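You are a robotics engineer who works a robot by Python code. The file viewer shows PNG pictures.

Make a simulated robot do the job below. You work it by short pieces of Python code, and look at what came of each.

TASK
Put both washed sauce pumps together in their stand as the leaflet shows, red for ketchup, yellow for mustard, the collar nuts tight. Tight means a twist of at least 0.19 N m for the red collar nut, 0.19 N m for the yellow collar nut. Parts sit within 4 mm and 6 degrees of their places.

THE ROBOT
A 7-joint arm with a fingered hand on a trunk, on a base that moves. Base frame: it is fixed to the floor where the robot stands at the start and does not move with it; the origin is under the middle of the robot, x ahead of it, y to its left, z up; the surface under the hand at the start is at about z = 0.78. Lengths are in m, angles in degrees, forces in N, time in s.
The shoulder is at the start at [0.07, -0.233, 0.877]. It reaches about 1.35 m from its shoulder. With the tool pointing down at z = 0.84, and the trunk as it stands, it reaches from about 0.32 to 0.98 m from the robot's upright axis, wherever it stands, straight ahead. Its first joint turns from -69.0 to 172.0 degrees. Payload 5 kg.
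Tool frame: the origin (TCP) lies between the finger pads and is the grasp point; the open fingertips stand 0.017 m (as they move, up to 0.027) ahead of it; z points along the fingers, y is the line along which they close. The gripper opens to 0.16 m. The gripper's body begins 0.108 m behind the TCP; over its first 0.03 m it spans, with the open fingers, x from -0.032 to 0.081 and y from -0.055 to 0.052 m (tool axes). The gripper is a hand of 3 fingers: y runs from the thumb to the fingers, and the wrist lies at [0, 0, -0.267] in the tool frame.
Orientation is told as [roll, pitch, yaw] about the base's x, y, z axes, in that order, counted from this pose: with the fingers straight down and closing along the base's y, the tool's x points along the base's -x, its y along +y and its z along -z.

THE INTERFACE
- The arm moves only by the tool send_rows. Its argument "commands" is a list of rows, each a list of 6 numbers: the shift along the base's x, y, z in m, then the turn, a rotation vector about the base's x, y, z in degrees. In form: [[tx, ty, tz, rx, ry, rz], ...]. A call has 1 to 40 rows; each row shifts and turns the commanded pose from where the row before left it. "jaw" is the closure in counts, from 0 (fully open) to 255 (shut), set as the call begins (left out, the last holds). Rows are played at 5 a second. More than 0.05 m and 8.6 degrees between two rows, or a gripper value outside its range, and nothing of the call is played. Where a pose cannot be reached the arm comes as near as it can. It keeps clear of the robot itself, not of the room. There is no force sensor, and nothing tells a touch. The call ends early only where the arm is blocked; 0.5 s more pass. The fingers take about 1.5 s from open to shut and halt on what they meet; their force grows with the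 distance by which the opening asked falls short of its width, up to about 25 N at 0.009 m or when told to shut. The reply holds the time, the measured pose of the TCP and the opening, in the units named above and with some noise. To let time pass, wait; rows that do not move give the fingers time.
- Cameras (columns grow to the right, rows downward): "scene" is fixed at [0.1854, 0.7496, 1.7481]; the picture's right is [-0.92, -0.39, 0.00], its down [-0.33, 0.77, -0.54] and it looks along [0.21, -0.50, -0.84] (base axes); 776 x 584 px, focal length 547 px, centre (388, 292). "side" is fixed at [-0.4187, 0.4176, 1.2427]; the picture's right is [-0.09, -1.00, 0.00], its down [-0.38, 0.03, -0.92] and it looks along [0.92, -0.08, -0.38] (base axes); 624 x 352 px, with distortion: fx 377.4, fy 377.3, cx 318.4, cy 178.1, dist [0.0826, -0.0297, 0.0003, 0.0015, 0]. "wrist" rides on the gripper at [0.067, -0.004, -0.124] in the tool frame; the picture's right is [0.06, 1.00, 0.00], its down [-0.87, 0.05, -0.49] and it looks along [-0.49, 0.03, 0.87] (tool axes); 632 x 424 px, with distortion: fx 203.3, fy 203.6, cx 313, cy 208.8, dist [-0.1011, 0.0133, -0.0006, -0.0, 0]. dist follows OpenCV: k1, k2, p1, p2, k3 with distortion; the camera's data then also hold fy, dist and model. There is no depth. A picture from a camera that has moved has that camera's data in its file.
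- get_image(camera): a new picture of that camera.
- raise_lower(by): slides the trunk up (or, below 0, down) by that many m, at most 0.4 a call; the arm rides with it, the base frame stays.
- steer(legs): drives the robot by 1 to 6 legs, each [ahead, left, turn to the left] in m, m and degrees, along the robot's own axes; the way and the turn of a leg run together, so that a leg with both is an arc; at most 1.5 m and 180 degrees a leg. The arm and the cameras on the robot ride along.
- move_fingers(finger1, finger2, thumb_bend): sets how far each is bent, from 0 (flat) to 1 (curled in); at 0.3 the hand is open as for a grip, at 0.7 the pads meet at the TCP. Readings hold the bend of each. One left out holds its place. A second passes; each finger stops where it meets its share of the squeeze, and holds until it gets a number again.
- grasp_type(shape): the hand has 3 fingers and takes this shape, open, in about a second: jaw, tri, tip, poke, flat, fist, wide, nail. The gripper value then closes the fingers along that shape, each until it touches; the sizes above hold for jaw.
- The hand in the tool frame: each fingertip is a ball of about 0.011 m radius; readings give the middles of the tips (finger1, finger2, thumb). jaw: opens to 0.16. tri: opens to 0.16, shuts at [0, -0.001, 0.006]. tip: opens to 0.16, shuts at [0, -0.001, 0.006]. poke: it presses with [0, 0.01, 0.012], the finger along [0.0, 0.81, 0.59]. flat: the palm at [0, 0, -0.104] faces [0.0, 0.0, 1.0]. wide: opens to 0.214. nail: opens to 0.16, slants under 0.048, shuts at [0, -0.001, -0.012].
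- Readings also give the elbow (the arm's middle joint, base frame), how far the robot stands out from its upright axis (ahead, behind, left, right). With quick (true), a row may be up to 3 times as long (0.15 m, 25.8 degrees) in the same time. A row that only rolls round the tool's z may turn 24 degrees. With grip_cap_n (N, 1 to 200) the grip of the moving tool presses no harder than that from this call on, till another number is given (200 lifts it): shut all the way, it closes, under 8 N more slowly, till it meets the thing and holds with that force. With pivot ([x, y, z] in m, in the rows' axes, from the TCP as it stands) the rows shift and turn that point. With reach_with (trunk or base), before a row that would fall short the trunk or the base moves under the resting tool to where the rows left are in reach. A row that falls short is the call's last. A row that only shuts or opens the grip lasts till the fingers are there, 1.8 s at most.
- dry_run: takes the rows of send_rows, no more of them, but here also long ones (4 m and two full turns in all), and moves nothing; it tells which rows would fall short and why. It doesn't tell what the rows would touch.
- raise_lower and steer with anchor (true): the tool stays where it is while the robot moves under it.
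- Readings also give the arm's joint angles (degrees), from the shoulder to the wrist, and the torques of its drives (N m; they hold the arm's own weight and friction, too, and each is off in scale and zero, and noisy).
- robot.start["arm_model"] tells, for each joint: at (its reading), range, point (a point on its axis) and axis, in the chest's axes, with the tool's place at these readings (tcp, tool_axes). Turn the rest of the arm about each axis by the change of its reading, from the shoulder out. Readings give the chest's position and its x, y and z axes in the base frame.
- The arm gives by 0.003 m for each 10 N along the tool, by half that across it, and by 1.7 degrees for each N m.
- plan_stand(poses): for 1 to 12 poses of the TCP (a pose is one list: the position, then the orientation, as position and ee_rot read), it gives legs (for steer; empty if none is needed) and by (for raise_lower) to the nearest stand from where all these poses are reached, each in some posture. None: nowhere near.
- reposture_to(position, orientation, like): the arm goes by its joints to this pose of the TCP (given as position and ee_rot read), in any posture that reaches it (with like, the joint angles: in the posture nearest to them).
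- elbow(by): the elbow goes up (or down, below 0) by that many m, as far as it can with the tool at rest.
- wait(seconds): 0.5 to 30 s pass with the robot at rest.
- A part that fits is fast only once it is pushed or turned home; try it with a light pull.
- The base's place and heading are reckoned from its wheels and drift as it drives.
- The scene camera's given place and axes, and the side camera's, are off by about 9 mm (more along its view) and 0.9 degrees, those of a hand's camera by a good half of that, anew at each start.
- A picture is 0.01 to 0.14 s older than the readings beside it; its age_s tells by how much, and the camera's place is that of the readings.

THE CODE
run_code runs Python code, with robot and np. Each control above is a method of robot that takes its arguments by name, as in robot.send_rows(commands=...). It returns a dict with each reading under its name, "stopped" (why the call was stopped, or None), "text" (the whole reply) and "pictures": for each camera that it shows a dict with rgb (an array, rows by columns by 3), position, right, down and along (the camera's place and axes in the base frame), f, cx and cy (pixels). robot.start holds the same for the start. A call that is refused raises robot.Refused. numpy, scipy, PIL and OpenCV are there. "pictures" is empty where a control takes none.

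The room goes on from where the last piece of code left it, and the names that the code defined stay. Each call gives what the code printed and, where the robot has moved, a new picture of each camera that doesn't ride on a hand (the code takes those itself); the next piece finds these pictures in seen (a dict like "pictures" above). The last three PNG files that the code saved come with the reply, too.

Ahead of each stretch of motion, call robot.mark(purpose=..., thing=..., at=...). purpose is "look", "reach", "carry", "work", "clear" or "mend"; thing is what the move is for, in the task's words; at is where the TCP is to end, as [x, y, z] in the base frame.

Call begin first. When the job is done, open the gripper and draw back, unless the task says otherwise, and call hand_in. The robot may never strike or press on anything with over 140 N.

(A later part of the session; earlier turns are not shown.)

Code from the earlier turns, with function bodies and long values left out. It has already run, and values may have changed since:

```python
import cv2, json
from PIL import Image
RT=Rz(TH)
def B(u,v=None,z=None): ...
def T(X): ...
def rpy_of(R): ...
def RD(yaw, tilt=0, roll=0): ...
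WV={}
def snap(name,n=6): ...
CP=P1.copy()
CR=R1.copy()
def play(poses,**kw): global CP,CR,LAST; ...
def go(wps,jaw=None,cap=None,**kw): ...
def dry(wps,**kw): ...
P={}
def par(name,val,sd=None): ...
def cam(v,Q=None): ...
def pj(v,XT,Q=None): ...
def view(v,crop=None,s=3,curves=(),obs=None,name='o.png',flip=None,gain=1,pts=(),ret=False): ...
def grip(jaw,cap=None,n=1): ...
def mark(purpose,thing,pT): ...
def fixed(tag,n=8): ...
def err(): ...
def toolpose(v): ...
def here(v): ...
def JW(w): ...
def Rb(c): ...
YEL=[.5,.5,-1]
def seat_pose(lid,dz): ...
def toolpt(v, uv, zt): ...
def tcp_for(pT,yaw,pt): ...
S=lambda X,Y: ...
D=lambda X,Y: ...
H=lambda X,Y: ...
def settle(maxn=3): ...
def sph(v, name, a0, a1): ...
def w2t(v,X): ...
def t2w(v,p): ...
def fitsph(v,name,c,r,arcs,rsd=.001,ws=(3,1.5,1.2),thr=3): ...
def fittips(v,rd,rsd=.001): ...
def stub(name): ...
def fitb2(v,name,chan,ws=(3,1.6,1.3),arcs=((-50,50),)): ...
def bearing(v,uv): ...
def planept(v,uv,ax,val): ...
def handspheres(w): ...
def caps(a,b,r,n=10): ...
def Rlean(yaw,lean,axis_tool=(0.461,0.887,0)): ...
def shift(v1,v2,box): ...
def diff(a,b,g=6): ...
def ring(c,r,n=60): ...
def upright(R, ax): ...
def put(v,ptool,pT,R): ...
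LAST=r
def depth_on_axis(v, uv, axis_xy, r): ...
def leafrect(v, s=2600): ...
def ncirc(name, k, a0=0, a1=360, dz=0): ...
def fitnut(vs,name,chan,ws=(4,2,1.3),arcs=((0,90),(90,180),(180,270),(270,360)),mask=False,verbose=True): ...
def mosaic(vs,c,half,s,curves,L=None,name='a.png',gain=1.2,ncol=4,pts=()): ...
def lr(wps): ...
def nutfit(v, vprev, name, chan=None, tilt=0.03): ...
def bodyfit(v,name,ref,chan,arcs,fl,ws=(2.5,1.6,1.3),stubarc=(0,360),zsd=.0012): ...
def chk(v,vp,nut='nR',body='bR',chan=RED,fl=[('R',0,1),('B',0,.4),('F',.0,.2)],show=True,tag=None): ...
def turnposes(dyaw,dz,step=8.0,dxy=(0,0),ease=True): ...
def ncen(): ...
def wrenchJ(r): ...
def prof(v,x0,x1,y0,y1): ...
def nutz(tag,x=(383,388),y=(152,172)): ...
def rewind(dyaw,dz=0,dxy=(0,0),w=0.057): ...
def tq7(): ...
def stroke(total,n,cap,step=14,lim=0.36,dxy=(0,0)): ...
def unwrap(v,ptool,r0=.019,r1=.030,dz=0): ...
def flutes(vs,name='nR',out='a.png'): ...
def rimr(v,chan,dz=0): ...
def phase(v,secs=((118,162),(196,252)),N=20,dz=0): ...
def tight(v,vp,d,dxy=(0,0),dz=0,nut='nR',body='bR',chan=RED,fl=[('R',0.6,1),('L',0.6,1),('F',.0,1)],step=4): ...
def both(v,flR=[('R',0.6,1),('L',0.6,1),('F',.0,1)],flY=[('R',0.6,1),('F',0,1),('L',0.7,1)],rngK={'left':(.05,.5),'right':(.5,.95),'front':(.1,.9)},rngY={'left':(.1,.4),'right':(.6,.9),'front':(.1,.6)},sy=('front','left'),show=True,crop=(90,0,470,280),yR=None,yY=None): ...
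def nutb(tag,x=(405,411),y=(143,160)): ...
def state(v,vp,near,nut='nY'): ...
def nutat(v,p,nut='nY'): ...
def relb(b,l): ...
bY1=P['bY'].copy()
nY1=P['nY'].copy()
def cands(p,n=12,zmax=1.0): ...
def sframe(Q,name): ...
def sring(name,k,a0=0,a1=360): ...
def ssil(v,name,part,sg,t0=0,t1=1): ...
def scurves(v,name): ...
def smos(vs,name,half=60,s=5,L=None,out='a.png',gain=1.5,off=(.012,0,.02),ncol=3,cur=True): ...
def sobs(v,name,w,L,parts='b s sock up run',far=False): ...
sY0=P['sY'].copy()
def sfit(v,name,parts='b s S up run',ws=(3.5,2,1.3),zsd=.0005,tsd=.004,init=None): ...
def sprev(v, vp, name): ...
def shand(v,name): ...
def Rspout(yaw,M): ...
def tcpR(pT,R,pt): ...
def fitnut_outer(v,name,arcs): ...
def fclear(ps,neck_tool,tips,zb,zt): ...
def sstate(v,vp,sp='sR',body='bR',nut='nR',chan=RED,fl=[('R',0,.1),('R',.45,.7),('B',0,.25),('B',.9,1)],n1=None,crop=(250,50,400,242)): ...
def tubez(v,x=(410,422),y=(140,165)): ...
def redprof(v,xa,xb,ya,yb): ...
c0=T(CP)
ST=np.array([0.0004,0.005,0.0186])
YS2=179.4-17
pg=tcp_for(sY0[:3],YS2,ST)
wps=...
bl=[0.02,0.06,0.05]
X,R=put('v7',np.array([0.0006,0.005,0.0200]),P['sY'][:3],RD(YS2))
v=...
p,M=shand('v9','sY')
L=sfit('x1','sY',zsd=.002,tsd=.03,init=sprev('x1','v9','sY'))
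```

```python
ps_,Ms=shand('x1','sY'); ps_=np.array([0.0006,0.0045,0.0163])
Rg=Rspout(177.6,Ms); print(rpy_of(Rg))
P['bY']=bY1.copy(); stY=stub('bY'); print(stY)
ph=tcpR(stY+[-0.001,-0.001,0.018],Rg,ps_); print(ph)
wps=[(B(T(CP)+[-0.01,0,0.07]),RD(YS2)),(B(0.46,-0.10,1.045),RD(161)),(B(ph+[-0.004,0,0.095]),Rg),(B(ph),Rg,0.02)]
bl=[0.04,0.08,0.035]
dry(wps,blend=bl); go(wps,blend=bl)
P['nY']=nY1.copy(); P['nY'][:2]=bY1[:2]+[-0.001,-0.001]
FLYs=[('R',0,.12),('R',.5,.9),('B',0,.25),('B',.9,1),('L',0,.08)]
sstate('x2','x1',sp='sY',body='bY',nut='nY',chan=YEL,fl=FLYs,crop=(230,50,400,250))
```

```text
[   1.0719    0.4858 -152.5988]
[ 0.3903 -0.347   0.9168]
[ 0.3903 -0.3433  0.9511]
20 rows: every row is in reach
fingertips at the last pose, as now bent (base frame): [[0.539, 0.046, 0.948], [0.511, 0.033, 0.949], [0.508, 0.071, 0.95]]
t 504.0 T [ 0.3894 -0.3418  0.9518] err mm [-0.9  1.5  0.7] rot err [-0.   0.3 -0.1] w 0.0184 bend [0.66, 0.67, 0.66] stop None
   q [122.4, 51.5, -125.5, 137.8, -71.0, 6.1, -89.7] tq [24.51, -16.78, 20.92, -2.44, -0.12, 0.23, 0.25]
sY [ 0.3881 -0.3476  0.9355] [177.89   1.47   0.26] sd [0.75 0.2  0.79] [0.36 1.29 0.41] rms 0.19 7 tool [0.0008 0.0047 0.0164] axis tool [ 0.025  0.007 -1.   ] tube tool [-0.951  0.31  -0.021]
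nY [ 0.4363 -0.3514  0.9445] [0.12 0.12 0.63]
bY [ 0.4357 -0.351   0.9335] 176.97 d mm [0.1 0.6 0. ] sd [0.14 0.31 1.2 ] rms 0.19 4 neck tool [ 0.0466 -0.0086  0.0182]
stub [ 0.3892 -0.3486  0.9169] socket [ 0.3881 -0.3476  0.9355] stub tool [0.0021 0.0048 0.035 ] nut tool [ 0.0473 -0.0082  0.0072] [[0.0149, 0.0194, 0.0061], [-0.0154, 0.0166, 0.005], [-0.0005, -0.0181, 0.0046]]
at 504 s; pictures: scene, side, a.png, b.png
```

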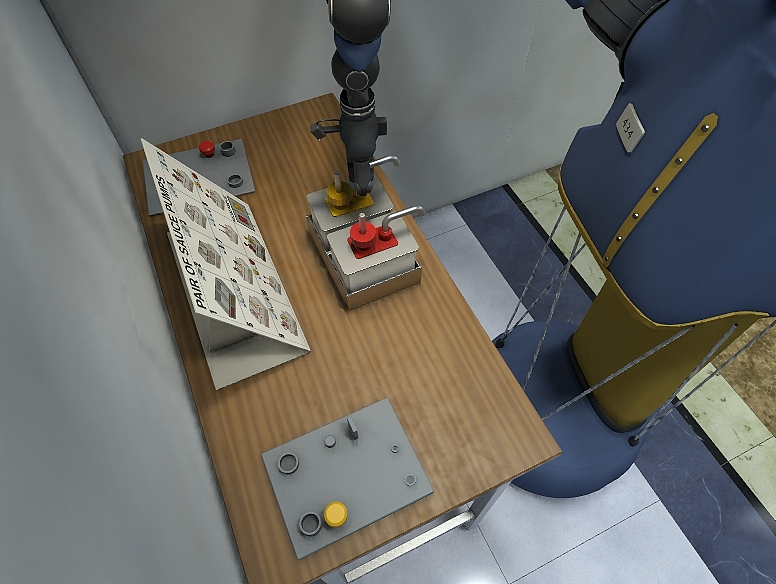

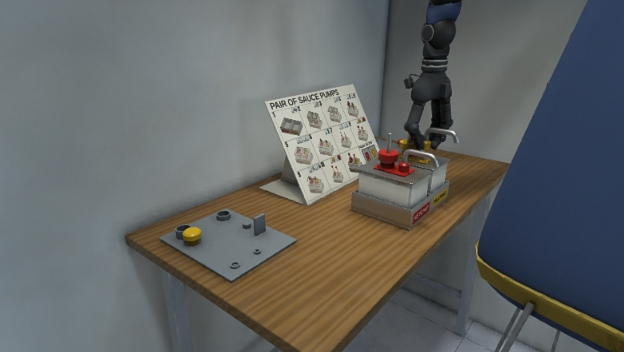

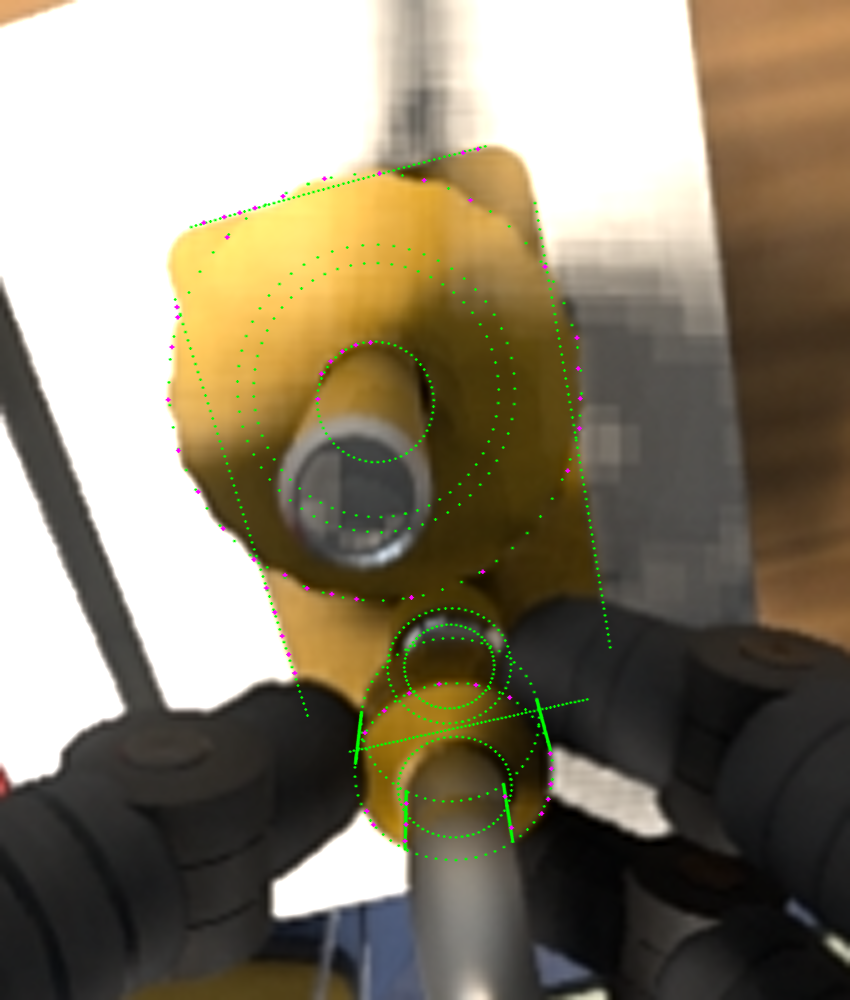

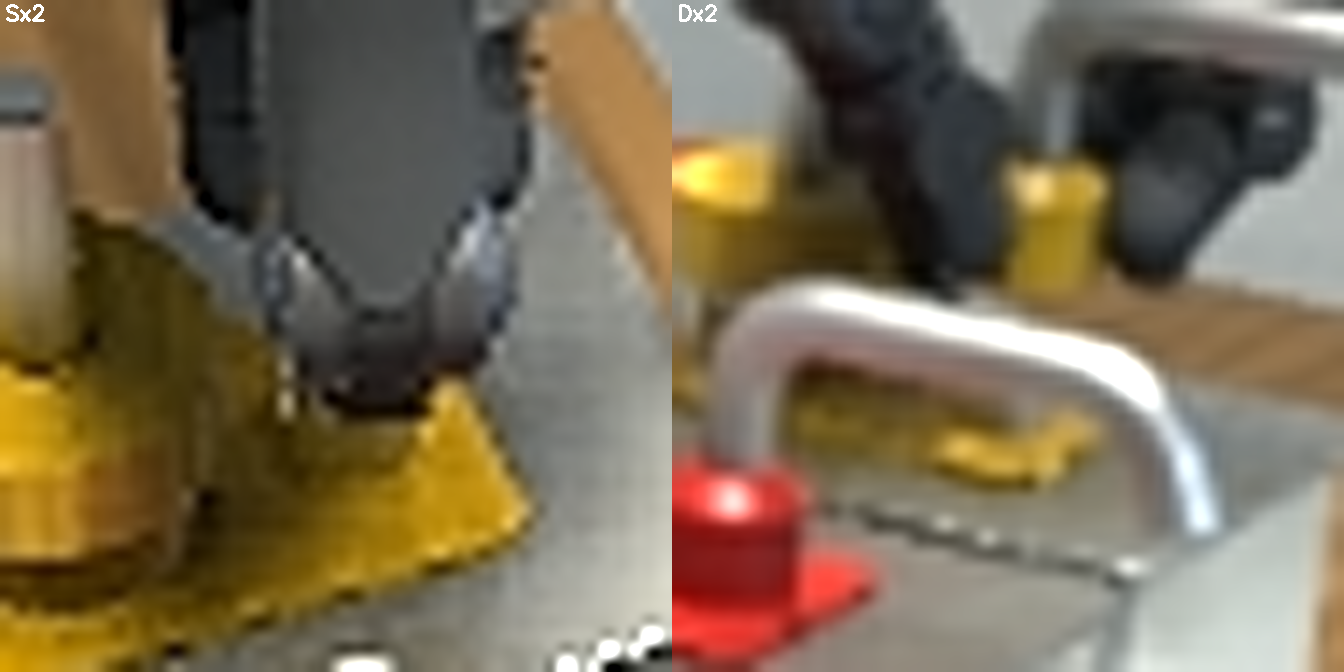

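```python
X,R=put('x2',ps_,stub('bY')+[0,0,0.003],Rspout(177.3,Ms))
go([(X,R,0.008)])
sstate('x3','x2',sp='sY',body='bY',nut='nY',chan=YEL,fl=FLYs,crop=(230,50,400,250))
print((stub('bY')-t2w('x3',ps_)).round(4))
```

```text
t 504.8 T [ 0.389  -0.3436  0.9362] err mm [-2.4  0.9  0.8] rot err [0.  0.  0.2] w 0.0184 bend [0.66, 0.67, 0.66] stop None
   q [120.8, 51.7, -125.9, 137.7, -70.5, 3.7, -89.9] tq [24.28, -17.01, 21.22, -2.33, -0.03, 0.24, 0.22]
sY [ 0.3886 -0.3495  0.9204] [177.9    1.16   0.51] sd [0.74 0.19 0.8 ] [0.35 1.26 0.39] rms 0.23 7 tool [0.0006 0.0047 0.0164] axis tool [ 0.026  0.004 -1.   ] tube tool [-0.95   0.31  -0.024]
nY [ 0.436  -0.3511  0.9441] [0.12 0.11 0.55]
bY [ 0.4355 -0.3506  0.9331] 177.03 d mm [0.1 0.7 0. ] sd [0.15 0.36 1.19] rms 0.38 4 neck tool [ 0.0451 -0.0102  0.0039]
stub [ 0.3889 -0.3482  0.9164] socket [ 0.3886 -0.3495  0.9204] stub tool [0.0005 0.0033 0.0204] nut tool [ 0.046  -0.0097 -0.0071] [[0.0146, 0.0179, 0.0051], [-0.0154, 0.0166, 0.005], [-0.0005, -0.0181, 0.0046]]
[ 0.0003  0.0011 -0.0041]
at 505 s; pictures: scene, side, a.png, b.png
```

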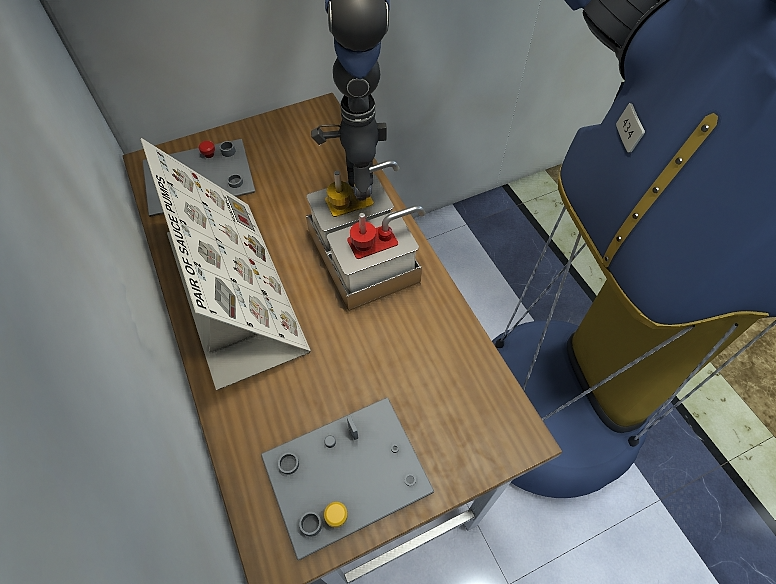

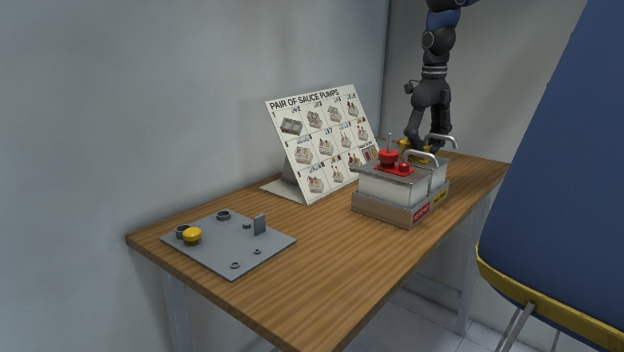

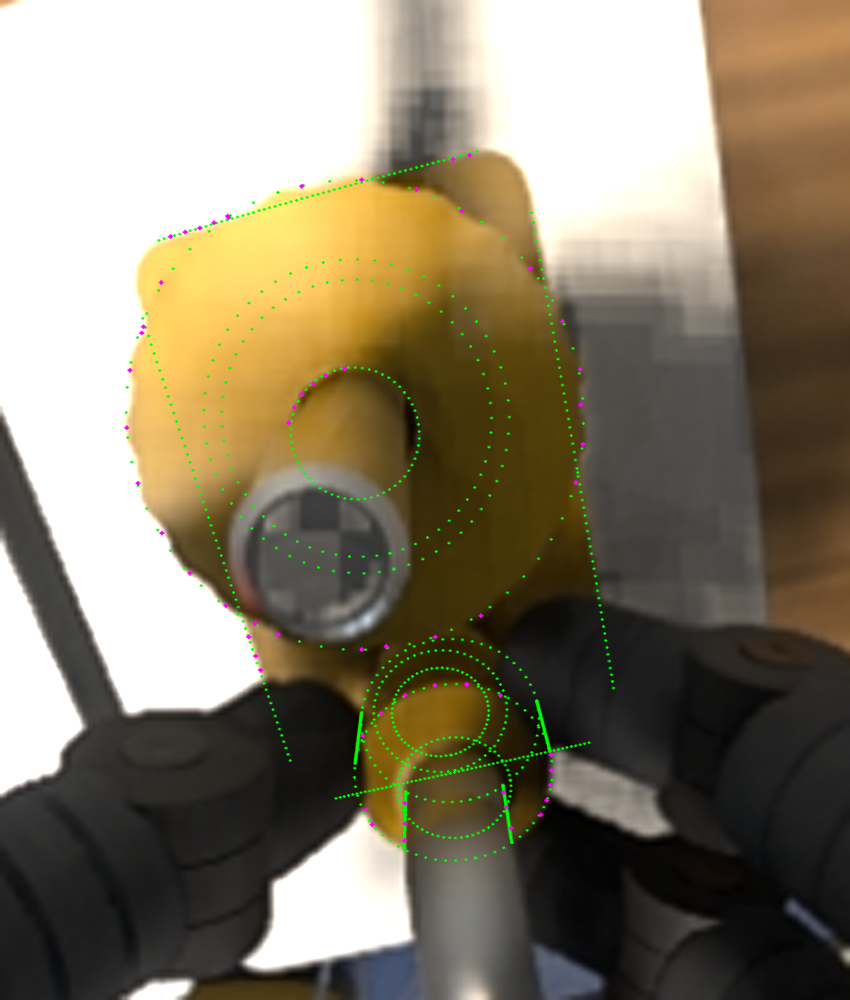

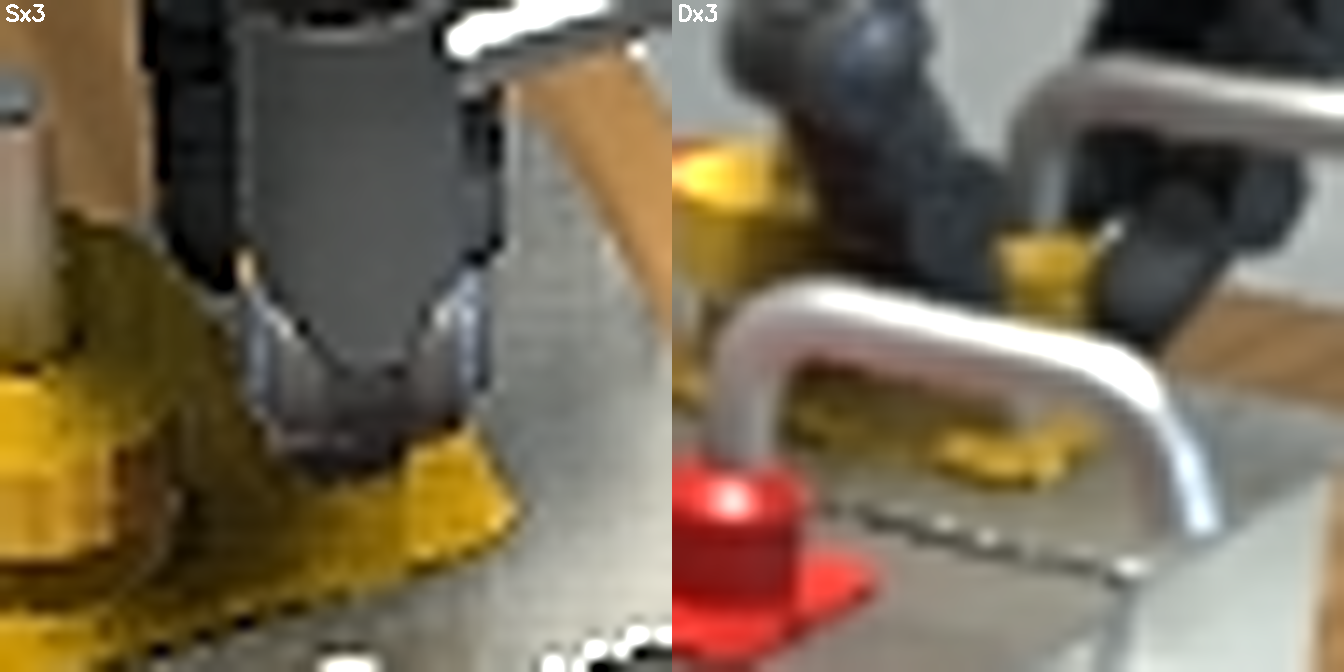

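```python
X=CP+B(0.0005,0.0011,0)
go([(X+[0,0,-0.0015],None,0.003),(X+[0,0,-0.011],None,0.003)],blend=0.0005)
snap('x4'); par('nY',np.r_[P['nY'][:2],0.9445,P['nY'][3:5],0,0],[.003,.003,.002,.0001,.0002,1e-4,1e-4]); fitnut_outer('x4','nY',[(-50,40),(50,130),(-130,-60),(130,200)])
print('socket below nut top',(t2w('x4',ps_)-P['nY'][:3]).round(4),err())
if err()[2]<0.0035 and (t2w('x4',ps_)-P['nY'][:3])[2]<-0.032:
    mark('work','yellow spout',T(CP)+[0,0,-0.004])
    go([(CP+[0,0,-0.0095],None,0.002)])
    sstate('x5','x3',sp='sY',body='bY',nut='nY',chan=YEL,fl=FLYs,crop=(230,50,400,250))
```

```text
t 505.8 T [ 0.3916 -0.3439  0.928 ] err mm [-0.3 -0.6  3.6] rot err [0.  0.  0.2] w 0.0184 bend [0.66, 0.67, 0.66] stop None
   q [119.7, 51.5, -126.1, 137.4, -70.1, 2.7, -90.1] tq [24.42, -17.11, 20.66, -2.03, -0.01, 0.24, 0.17]
nY [ 0.4374 -0.3515  0.9446] [0.11 0.1  0.5 ]
socket below nut top [-0.0463  0.0024 -0.0332] [-0.0003 -0.0006  0.0036]
at 506 s; pictures: scene, side
```

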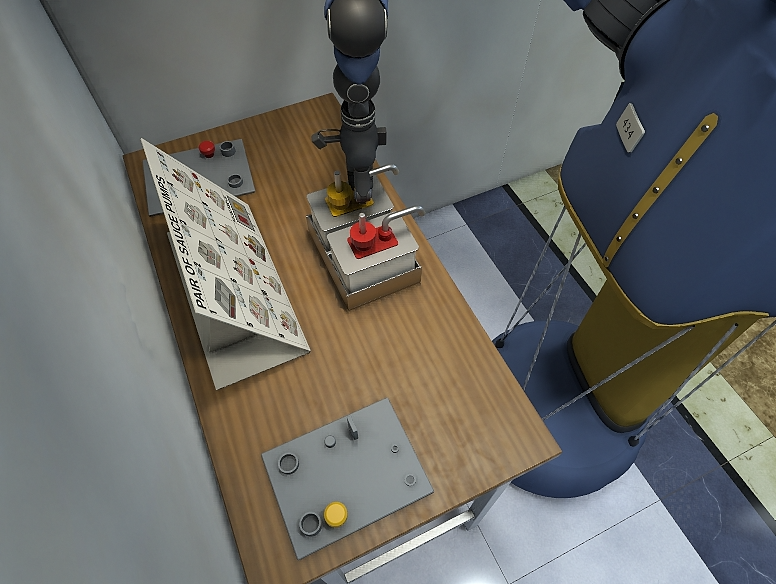

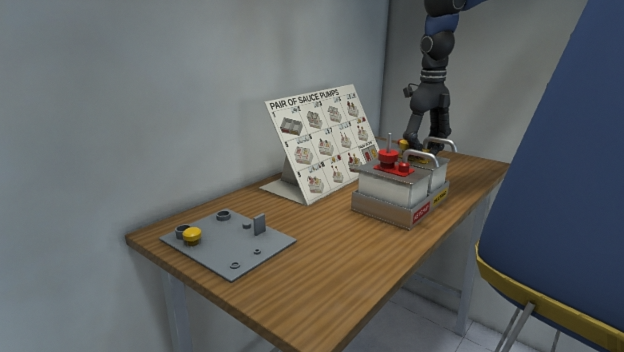

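```python
mark('work','yellow spout',T(CP)+[0,0,-0.003])
go([(CP+[0,0,-0.0115],None,0.002)])
sstate('x5','x4',sp='sY',body='bY',nut='nY',chan=YEL,fl=FLYs,crop=(230,50,400,250))
print('socket below nut top',(P['sY'][:3]-P['nY'][:3]).round(4))
```

```text
t 507.2 T [ 0.391  -0.3431  0.9218] err mm [-0.9  0.2  8.9] rot err [0.  0.  0.2] w 0.019 bend [0.66, 0.67, 0.66] stop None
   q [119.3, 51.3, -126.7, 137.2, -69.4, 1.8, -90.3] tq [19.48, -15.94, 13.09, -1.93, 0.02, 0.07, 0.22]
sY [ 0.386  -0.3477  0.9161] [177.81   1.43  -1.75] sd [0.86 0.34 0.9 ] [0.4  1.44 0.56] rms 0.39 6 tool [-0.003   0.0054  0.0051] axis tool [ 0.047  0.038 -0.998] tube tool [-0.95   0.309 -0.033]
nY [ 0.4361 -0.3516  0.9447] [0.11 0.09 0.46]
bY [ 0.4354 -0.3518  0.9337] 176.71 d mm [ 0.1 -0.   0. ] sd [0.21 3.   1.2 ] rms 0.31 2 neck tool [ 0.045  -0.0074 -0.0121]
stub [ 0.3889 -0.3491  0.917 ] socket [ 0.386  -0.3477  0.9161] stub tool [0.0002 0.0058 0.0042] nut tool [ 0.0457 -0.0077 -0.0231] [[0.0146, 0.0179, 0.0051], [-0.0154, 0.0166, 0.005], [-0.0003, -0.0179, 0.0039]]
socket below nut top [-0.05    0.0039 -0.0286]
at 507 s; pictures: scene, side, a.png, b.png
```

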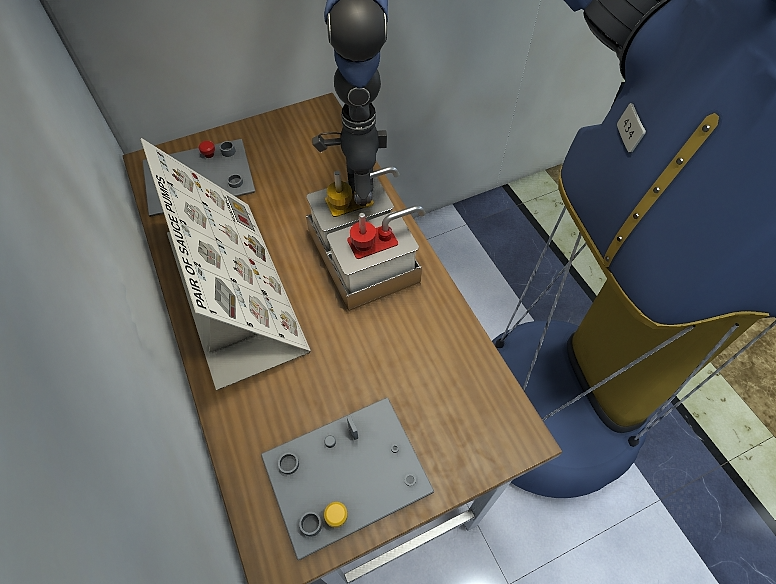

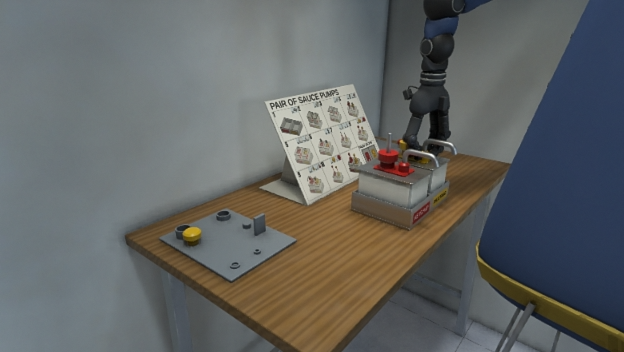

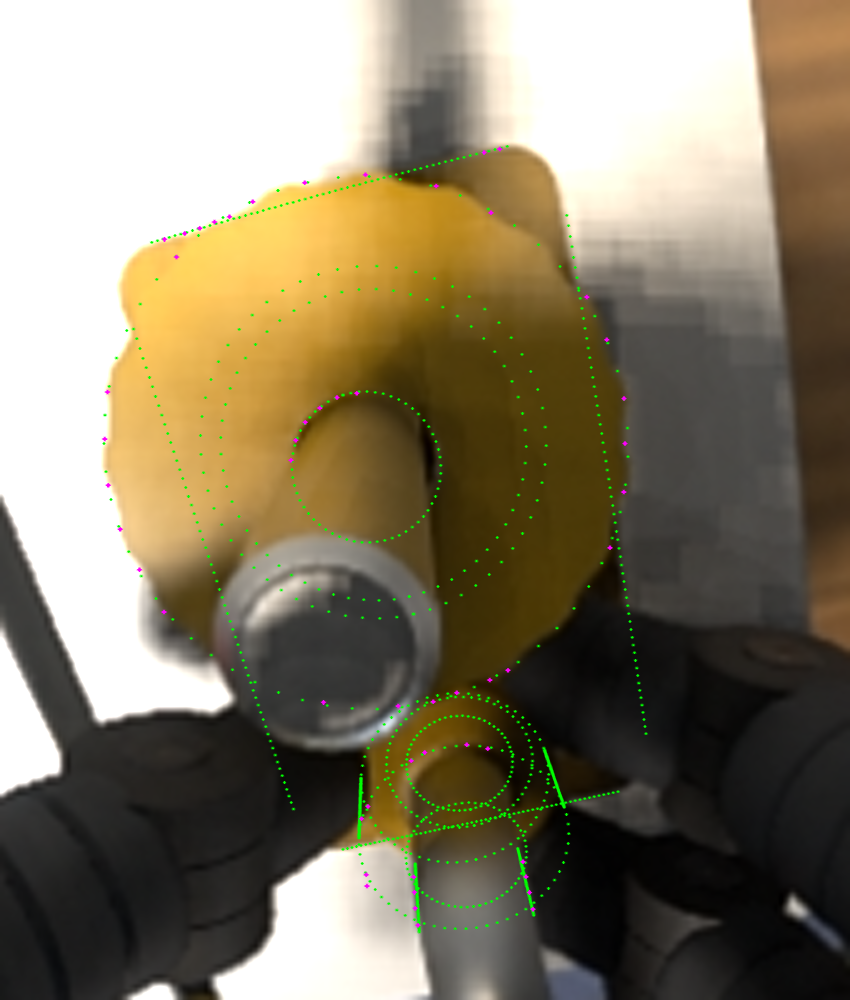

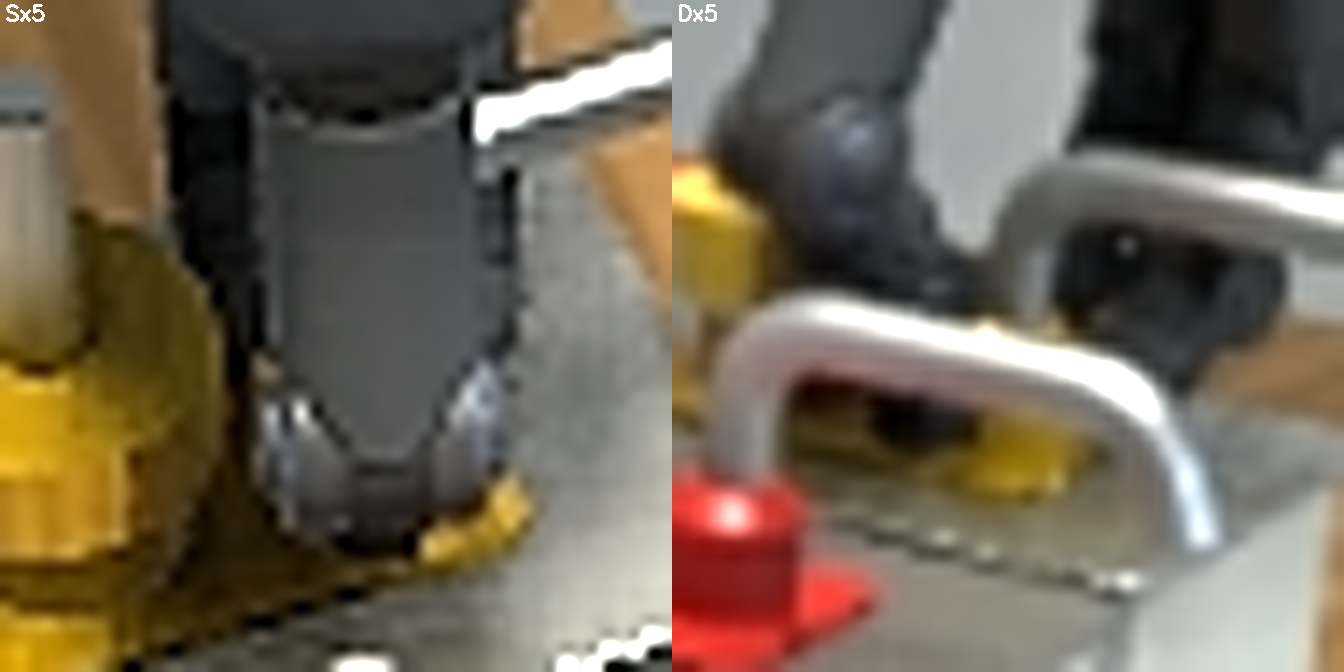

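```python
R2=RT.T@toolpose('x5')[1]@Ms
L=sfit('x5','sY',zsd=.002,tsd=.03,init=np.r_[t2w('x5',ps_),np.arctan2(R2[1,0],R2[0,0]),R2[0,2],R2[1,2]],parts='S up run')
print('socket below nut top',(P['sY'][:3]-P['nY'][:3]).round(4)); sY5=P['sY'].copy()
view('x5',(260,150,380,330),5,scurves('x5','sY'),L,name='c.png',gain=1.5)
go([(CP+B(0,0,0.0092),None,0.004)])
snap('x6'); fixed('x6')
L=sfit('x6','sY',zsd=.002,tsd=.03,init=sprev('x6','x5','sY'),parts='S up run')
par('nY',np.r_[P['nY'][:2],0.9445,P['nY'][3:5],0,0],[.003,.003,.002,.0001,.0002,1e-4,1e-4]); fitnut_outer('x6','nY',[(-50,40),(50,130),(-130,-60),(130,200)])
print('socket below nut top',(P['sY'][:3]-P['nY'][:3]).round(4))
q=pj('Dx5',np.array([0.39,-0.348,0.915])).ravel(); x0,y0=int(q[0]-24),int(q[1]-24); print(x0,y0)
print('flange',shift('Dx5','Dx6',(x0+17,y0+30,x0+31,y0+36)),'tube',shift('Dx5','Dx6',(x0+27,y0+6,x0+62,y0+17)))
mosaic(['Dx5','Dx6'],np.array([0.39,-0.348,0.915]),24,16,[],name='b.png',gain=1.5)
mosaic(['x5','x6'],P['nY'][:3],80,5,[],name='a.png',gain=1.2)
```

```text
sY [ 0.3893 -0.3488  0.9056] [178.12   0.59   0.13] sd [0.93 0.23 0.9 ] [0.34 1.32 0.41] rms 0.21 6 tool [0.0003 0.0052 0.0156] axis tool [ 0.022  0.013 -1.   ] tube tool [-0.949  0.314 -0.017]
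socket below nut top [-0.0468  0.0027 -0.039 ]
t 508.3 T [ 0.392  -0.343   0.9247] err mm [0.1 0.3 2.6] rot err [-0.   0.3  0.3] w 0.0187 bend [0.66, 0.67, 0.66] stop None
   q [119.6, 51.3, -126.4, 137.4, -69.8, 2.3, -90.1] tq [25.47, -15.74, 22.13, -1.85, 0.04, 0.28, 0.2]
sY [ 0.389  -0.3484  0.9085] [178.     1.33  -0.19] sd [0.95 0.23 0.9 ] [0.35 1.33 0.4 ] rms 0.19 6 tool [0.0004 0.0048 0.0162] axis tool [ 0.033  0.014 -0.999] tube tool [-0.95   0.311 -0.027]
nY [ 0.4364 -0.3511  0.946 ] [0.11 0.1  0.48]
socket below nut top [-0.0474  0.0027 -0.0375]
399 131
flange (array([-0.08, -0.18]), 0.761) tube (array([ 0.19, -1.48]), 0.977)
at 508 s; pictures: scene, side, c.png, b.png, a.png
```

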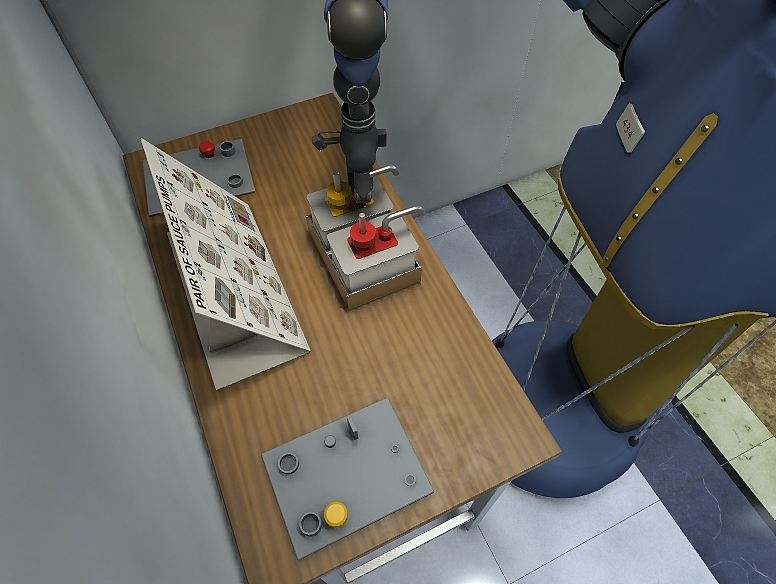

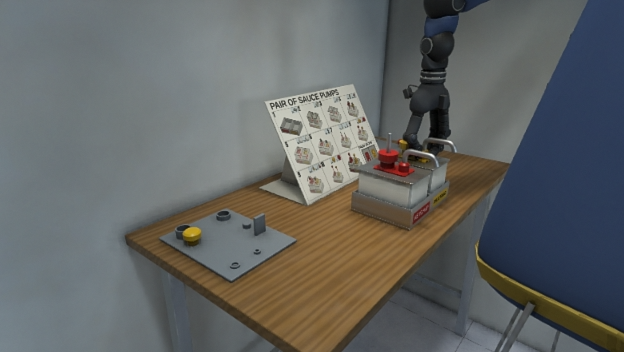

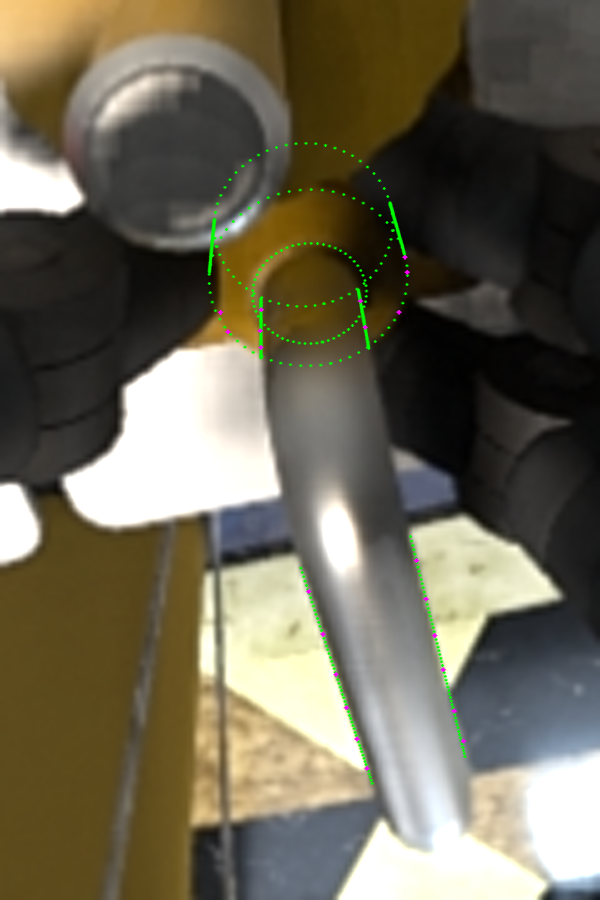

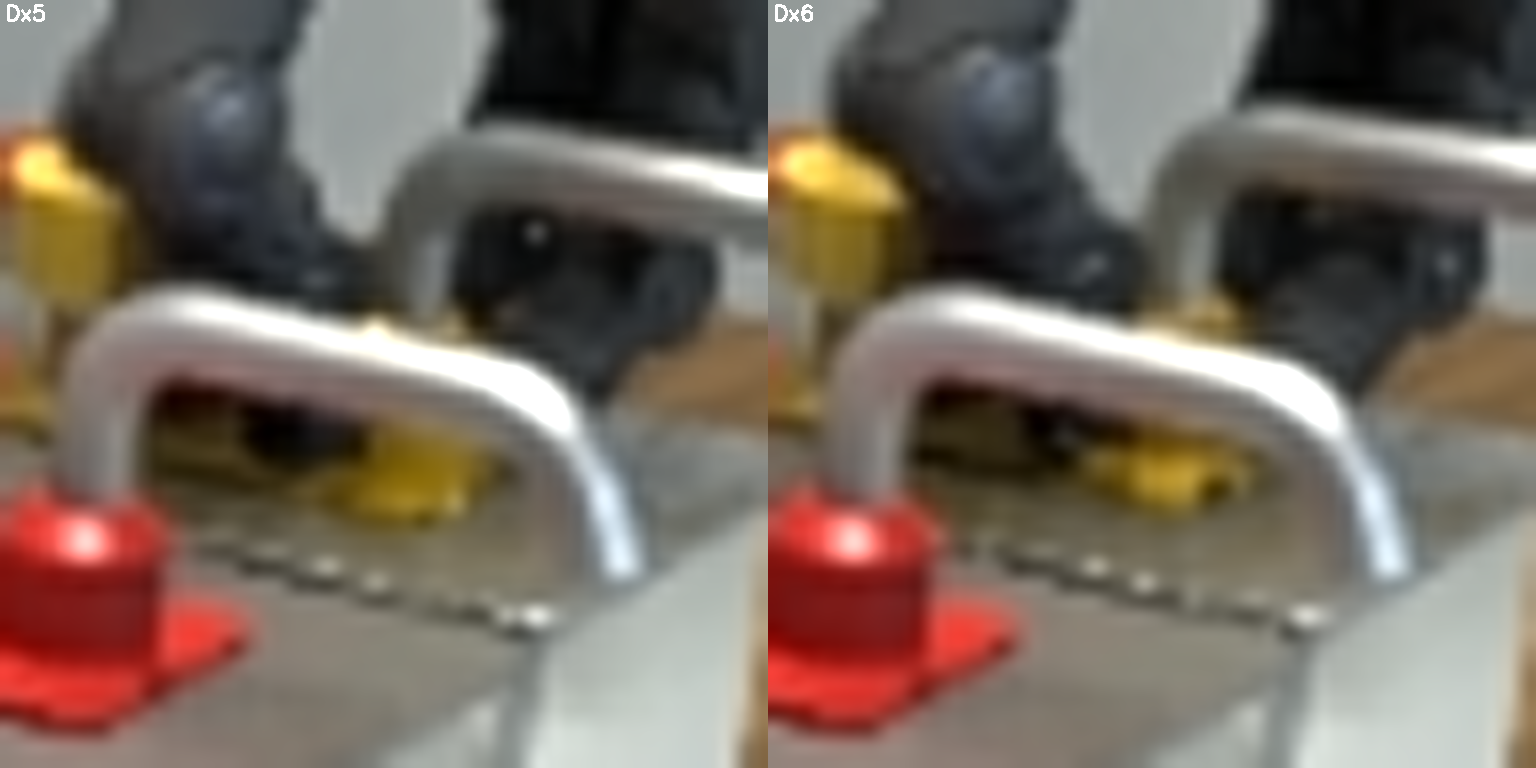

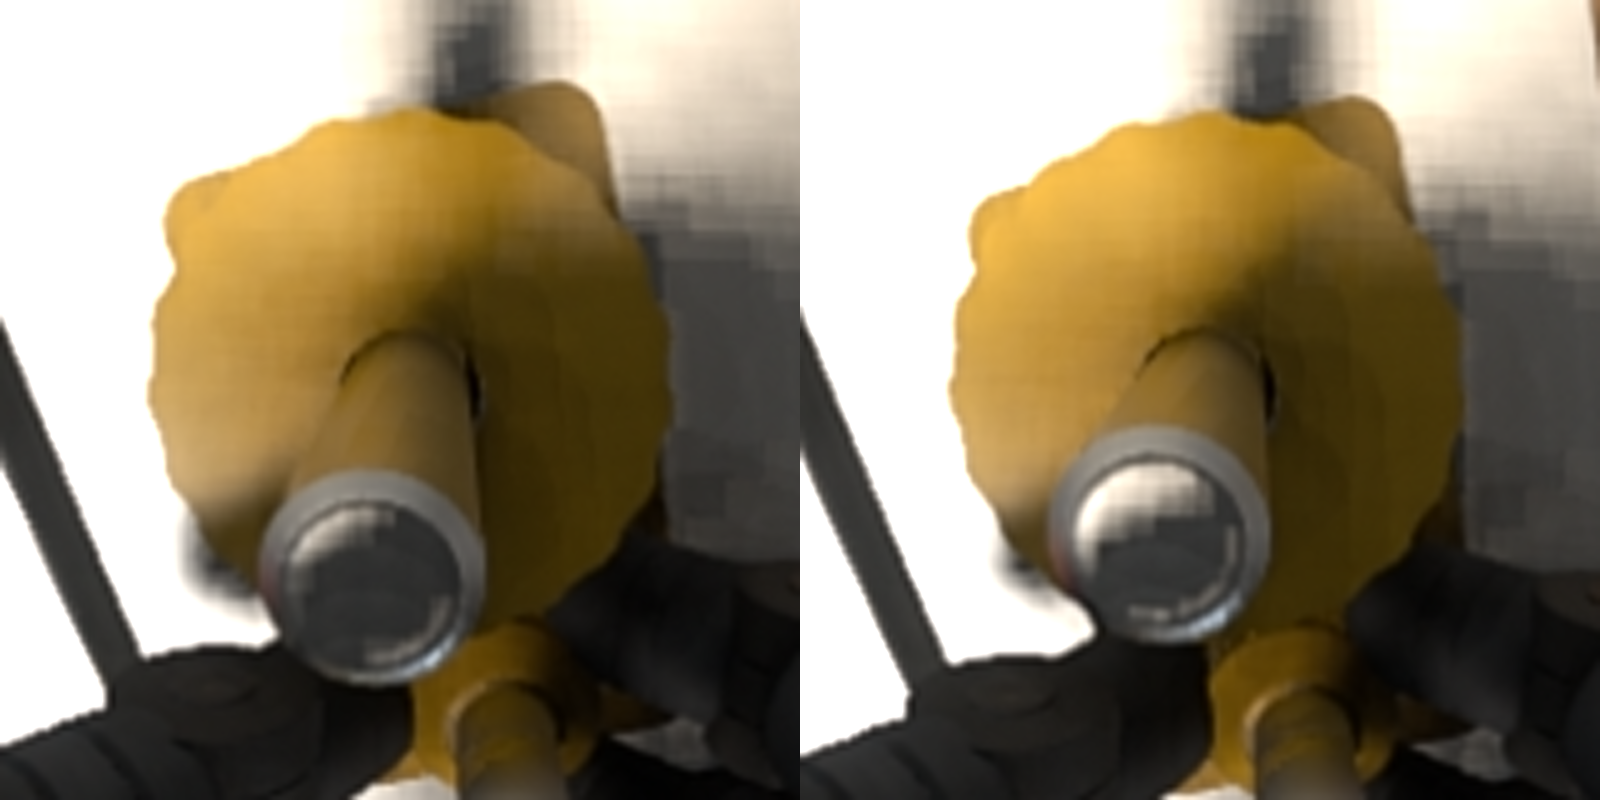

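```python
play([(CP+B(0,0,-0.0016),CR),(CP+B(0,0,-0.0032),CR)])
kY=np.array([0.6823,0.1852,0.8204]); kR=np.array([0.63,-0.742,0.8204])
cR=cands(kR,40); cY=cands(kY,40); print(cR); print(cY)
def kmos(vs,p,out,half=38,curves=lambda v:[],L=None,gain=1.4,ncol=4,size=400):
    ims=[]
    for v in vs:
        q=pj(v,p).ravel(); H_,W_=WV[v]['rgb'].shape[:2]
        dist=np.linalg.norm(p-T(cam(v)['position'])); hf=int(np.clip(half*WV[v]['f']/203*0.17/dist,12,90))
        x0=int(np.clip(q[0]-hf,0,W_-2*hf)); y0=int(np.clip(q[1]-hf,0,H_-2*hf))
        im=view(v,(x0,y0,x0+2*hf,y0+2*hf),size/2/hf,curves(v),obs=L,ret=True,gain=gain); im=cv2.resize(im,(size,size)); cv2.putText(im,v,(5,20),0,.7,(255,255,255),2); ims.append(im)
    ncol=min(ncol,len(ims))
    while len(ims)%ncol: ims.append(np.zeros_like(ims[0]))
    Image.fromarray(np.vstack([np.hstack(ims[i:i+ncol]) for i in range(0,len(ims),ncol)])).save(out)
kmos(['q1','q2','q4','i0','m0','u4','u5','a2','a4','Dq0','k6','Sx6'],kR-[0,0,.012],'a.png',half=45)
kmos(['s5','s6','m7','m8','v7','v8','o5','j0','k0','Dx6','s3','Sx6'],kY-[0,0,.012],'b.png',half=45)
```

```text
t 509.0 T [ 0.3919 -0.3433  0.9223] err mm [ 0.  -0.   3.4] rot err [-0.1  0.1  0.2] w 0.0187 bend [0.66, 0.67, 0.66] stop None
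   q [119.3, 51.3, -126.4, 137.3, -69.7, 2.0, -90.1] tq [23.95, -16.17, 21.14, -0.75, 0.24, 0.3, 0.26]
[(0.16, 'u5'), (0.161, 'u6'), (0.195, 'u7'), (0.198, 'm2'), (0.202, 'u4'), (0.208, 'q1'), (0.223, 'q4'), (0.23, 'n5'), (0.23, 'n6'), (0.234, 'm0'), (0.237, 'n7'), (0.239, 'g5'), (0.242, 'n9'), (0.243, 'n8'), (0.246, 'g4'), (0.257, 'n4'), (0.267, 'g2'), (0.267, 'g3'), (0.282, 'f6'), (0.32, 'e7'), (0.411, 'a3'), (0.527, 'n2'), (0.527, 'n3'), (0.529, 't3'), (0.529, 't7'), (0.53, 't5'), (0.533, 't1'), (0.534, 'j7'), (0.535, 'j8'), (0.541, 'p1'), (0.541, 'p2'), (0.541, 'q0'), (0.546, 't0'), (0.55, 'n1'), (0.555, 'p0'), (0.558, 's9'), (0.561, 'n0'), (0.561, 'o9'), (0.571, 's8'), (0.619, 'i4')]
[(0.115, 's6'), (0.117, 's7'), (0.156, 's5'), (0.168, 'm8'), (0.169, 'm9'), (0.175, 'v9'), (0.177, 'v8'), (0.198, 'j4'), (0.199, 'j1'), (0.206, 'm7'), (0.207, 'x1'), (0.214, 'o6'), (0.214, 'o7'), (0.215, 'o5'), (0.217, 'v7'), (0.226, 'o8'), (0.235, 'j0'), (0.241, 'h2'), (0.246, 'o4'), (0.282, 'h0'), (0.369, 'b3'), (0.369, 'b4'), (0.377, 'b5'), (0.394, 'b2'), (0.566, 's2'), (0.571, 's0'), (0.571, 's1'), (0.572, 'w0'), (0.573, 'r9'), (0.581, 'r7'), (0.582, 'r8'), (0.588, 'i4'), (0.588, 'i5'), (0.59, 'm5'), (0.602, 'o2'), (0.61, 'o1'), (0.625, 'o0'), (0.673, 'j7'), (0.674, 'j8'), (0.679, 'n2')]
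at 509 s; pictures: scene, side, a.png, b.png
```

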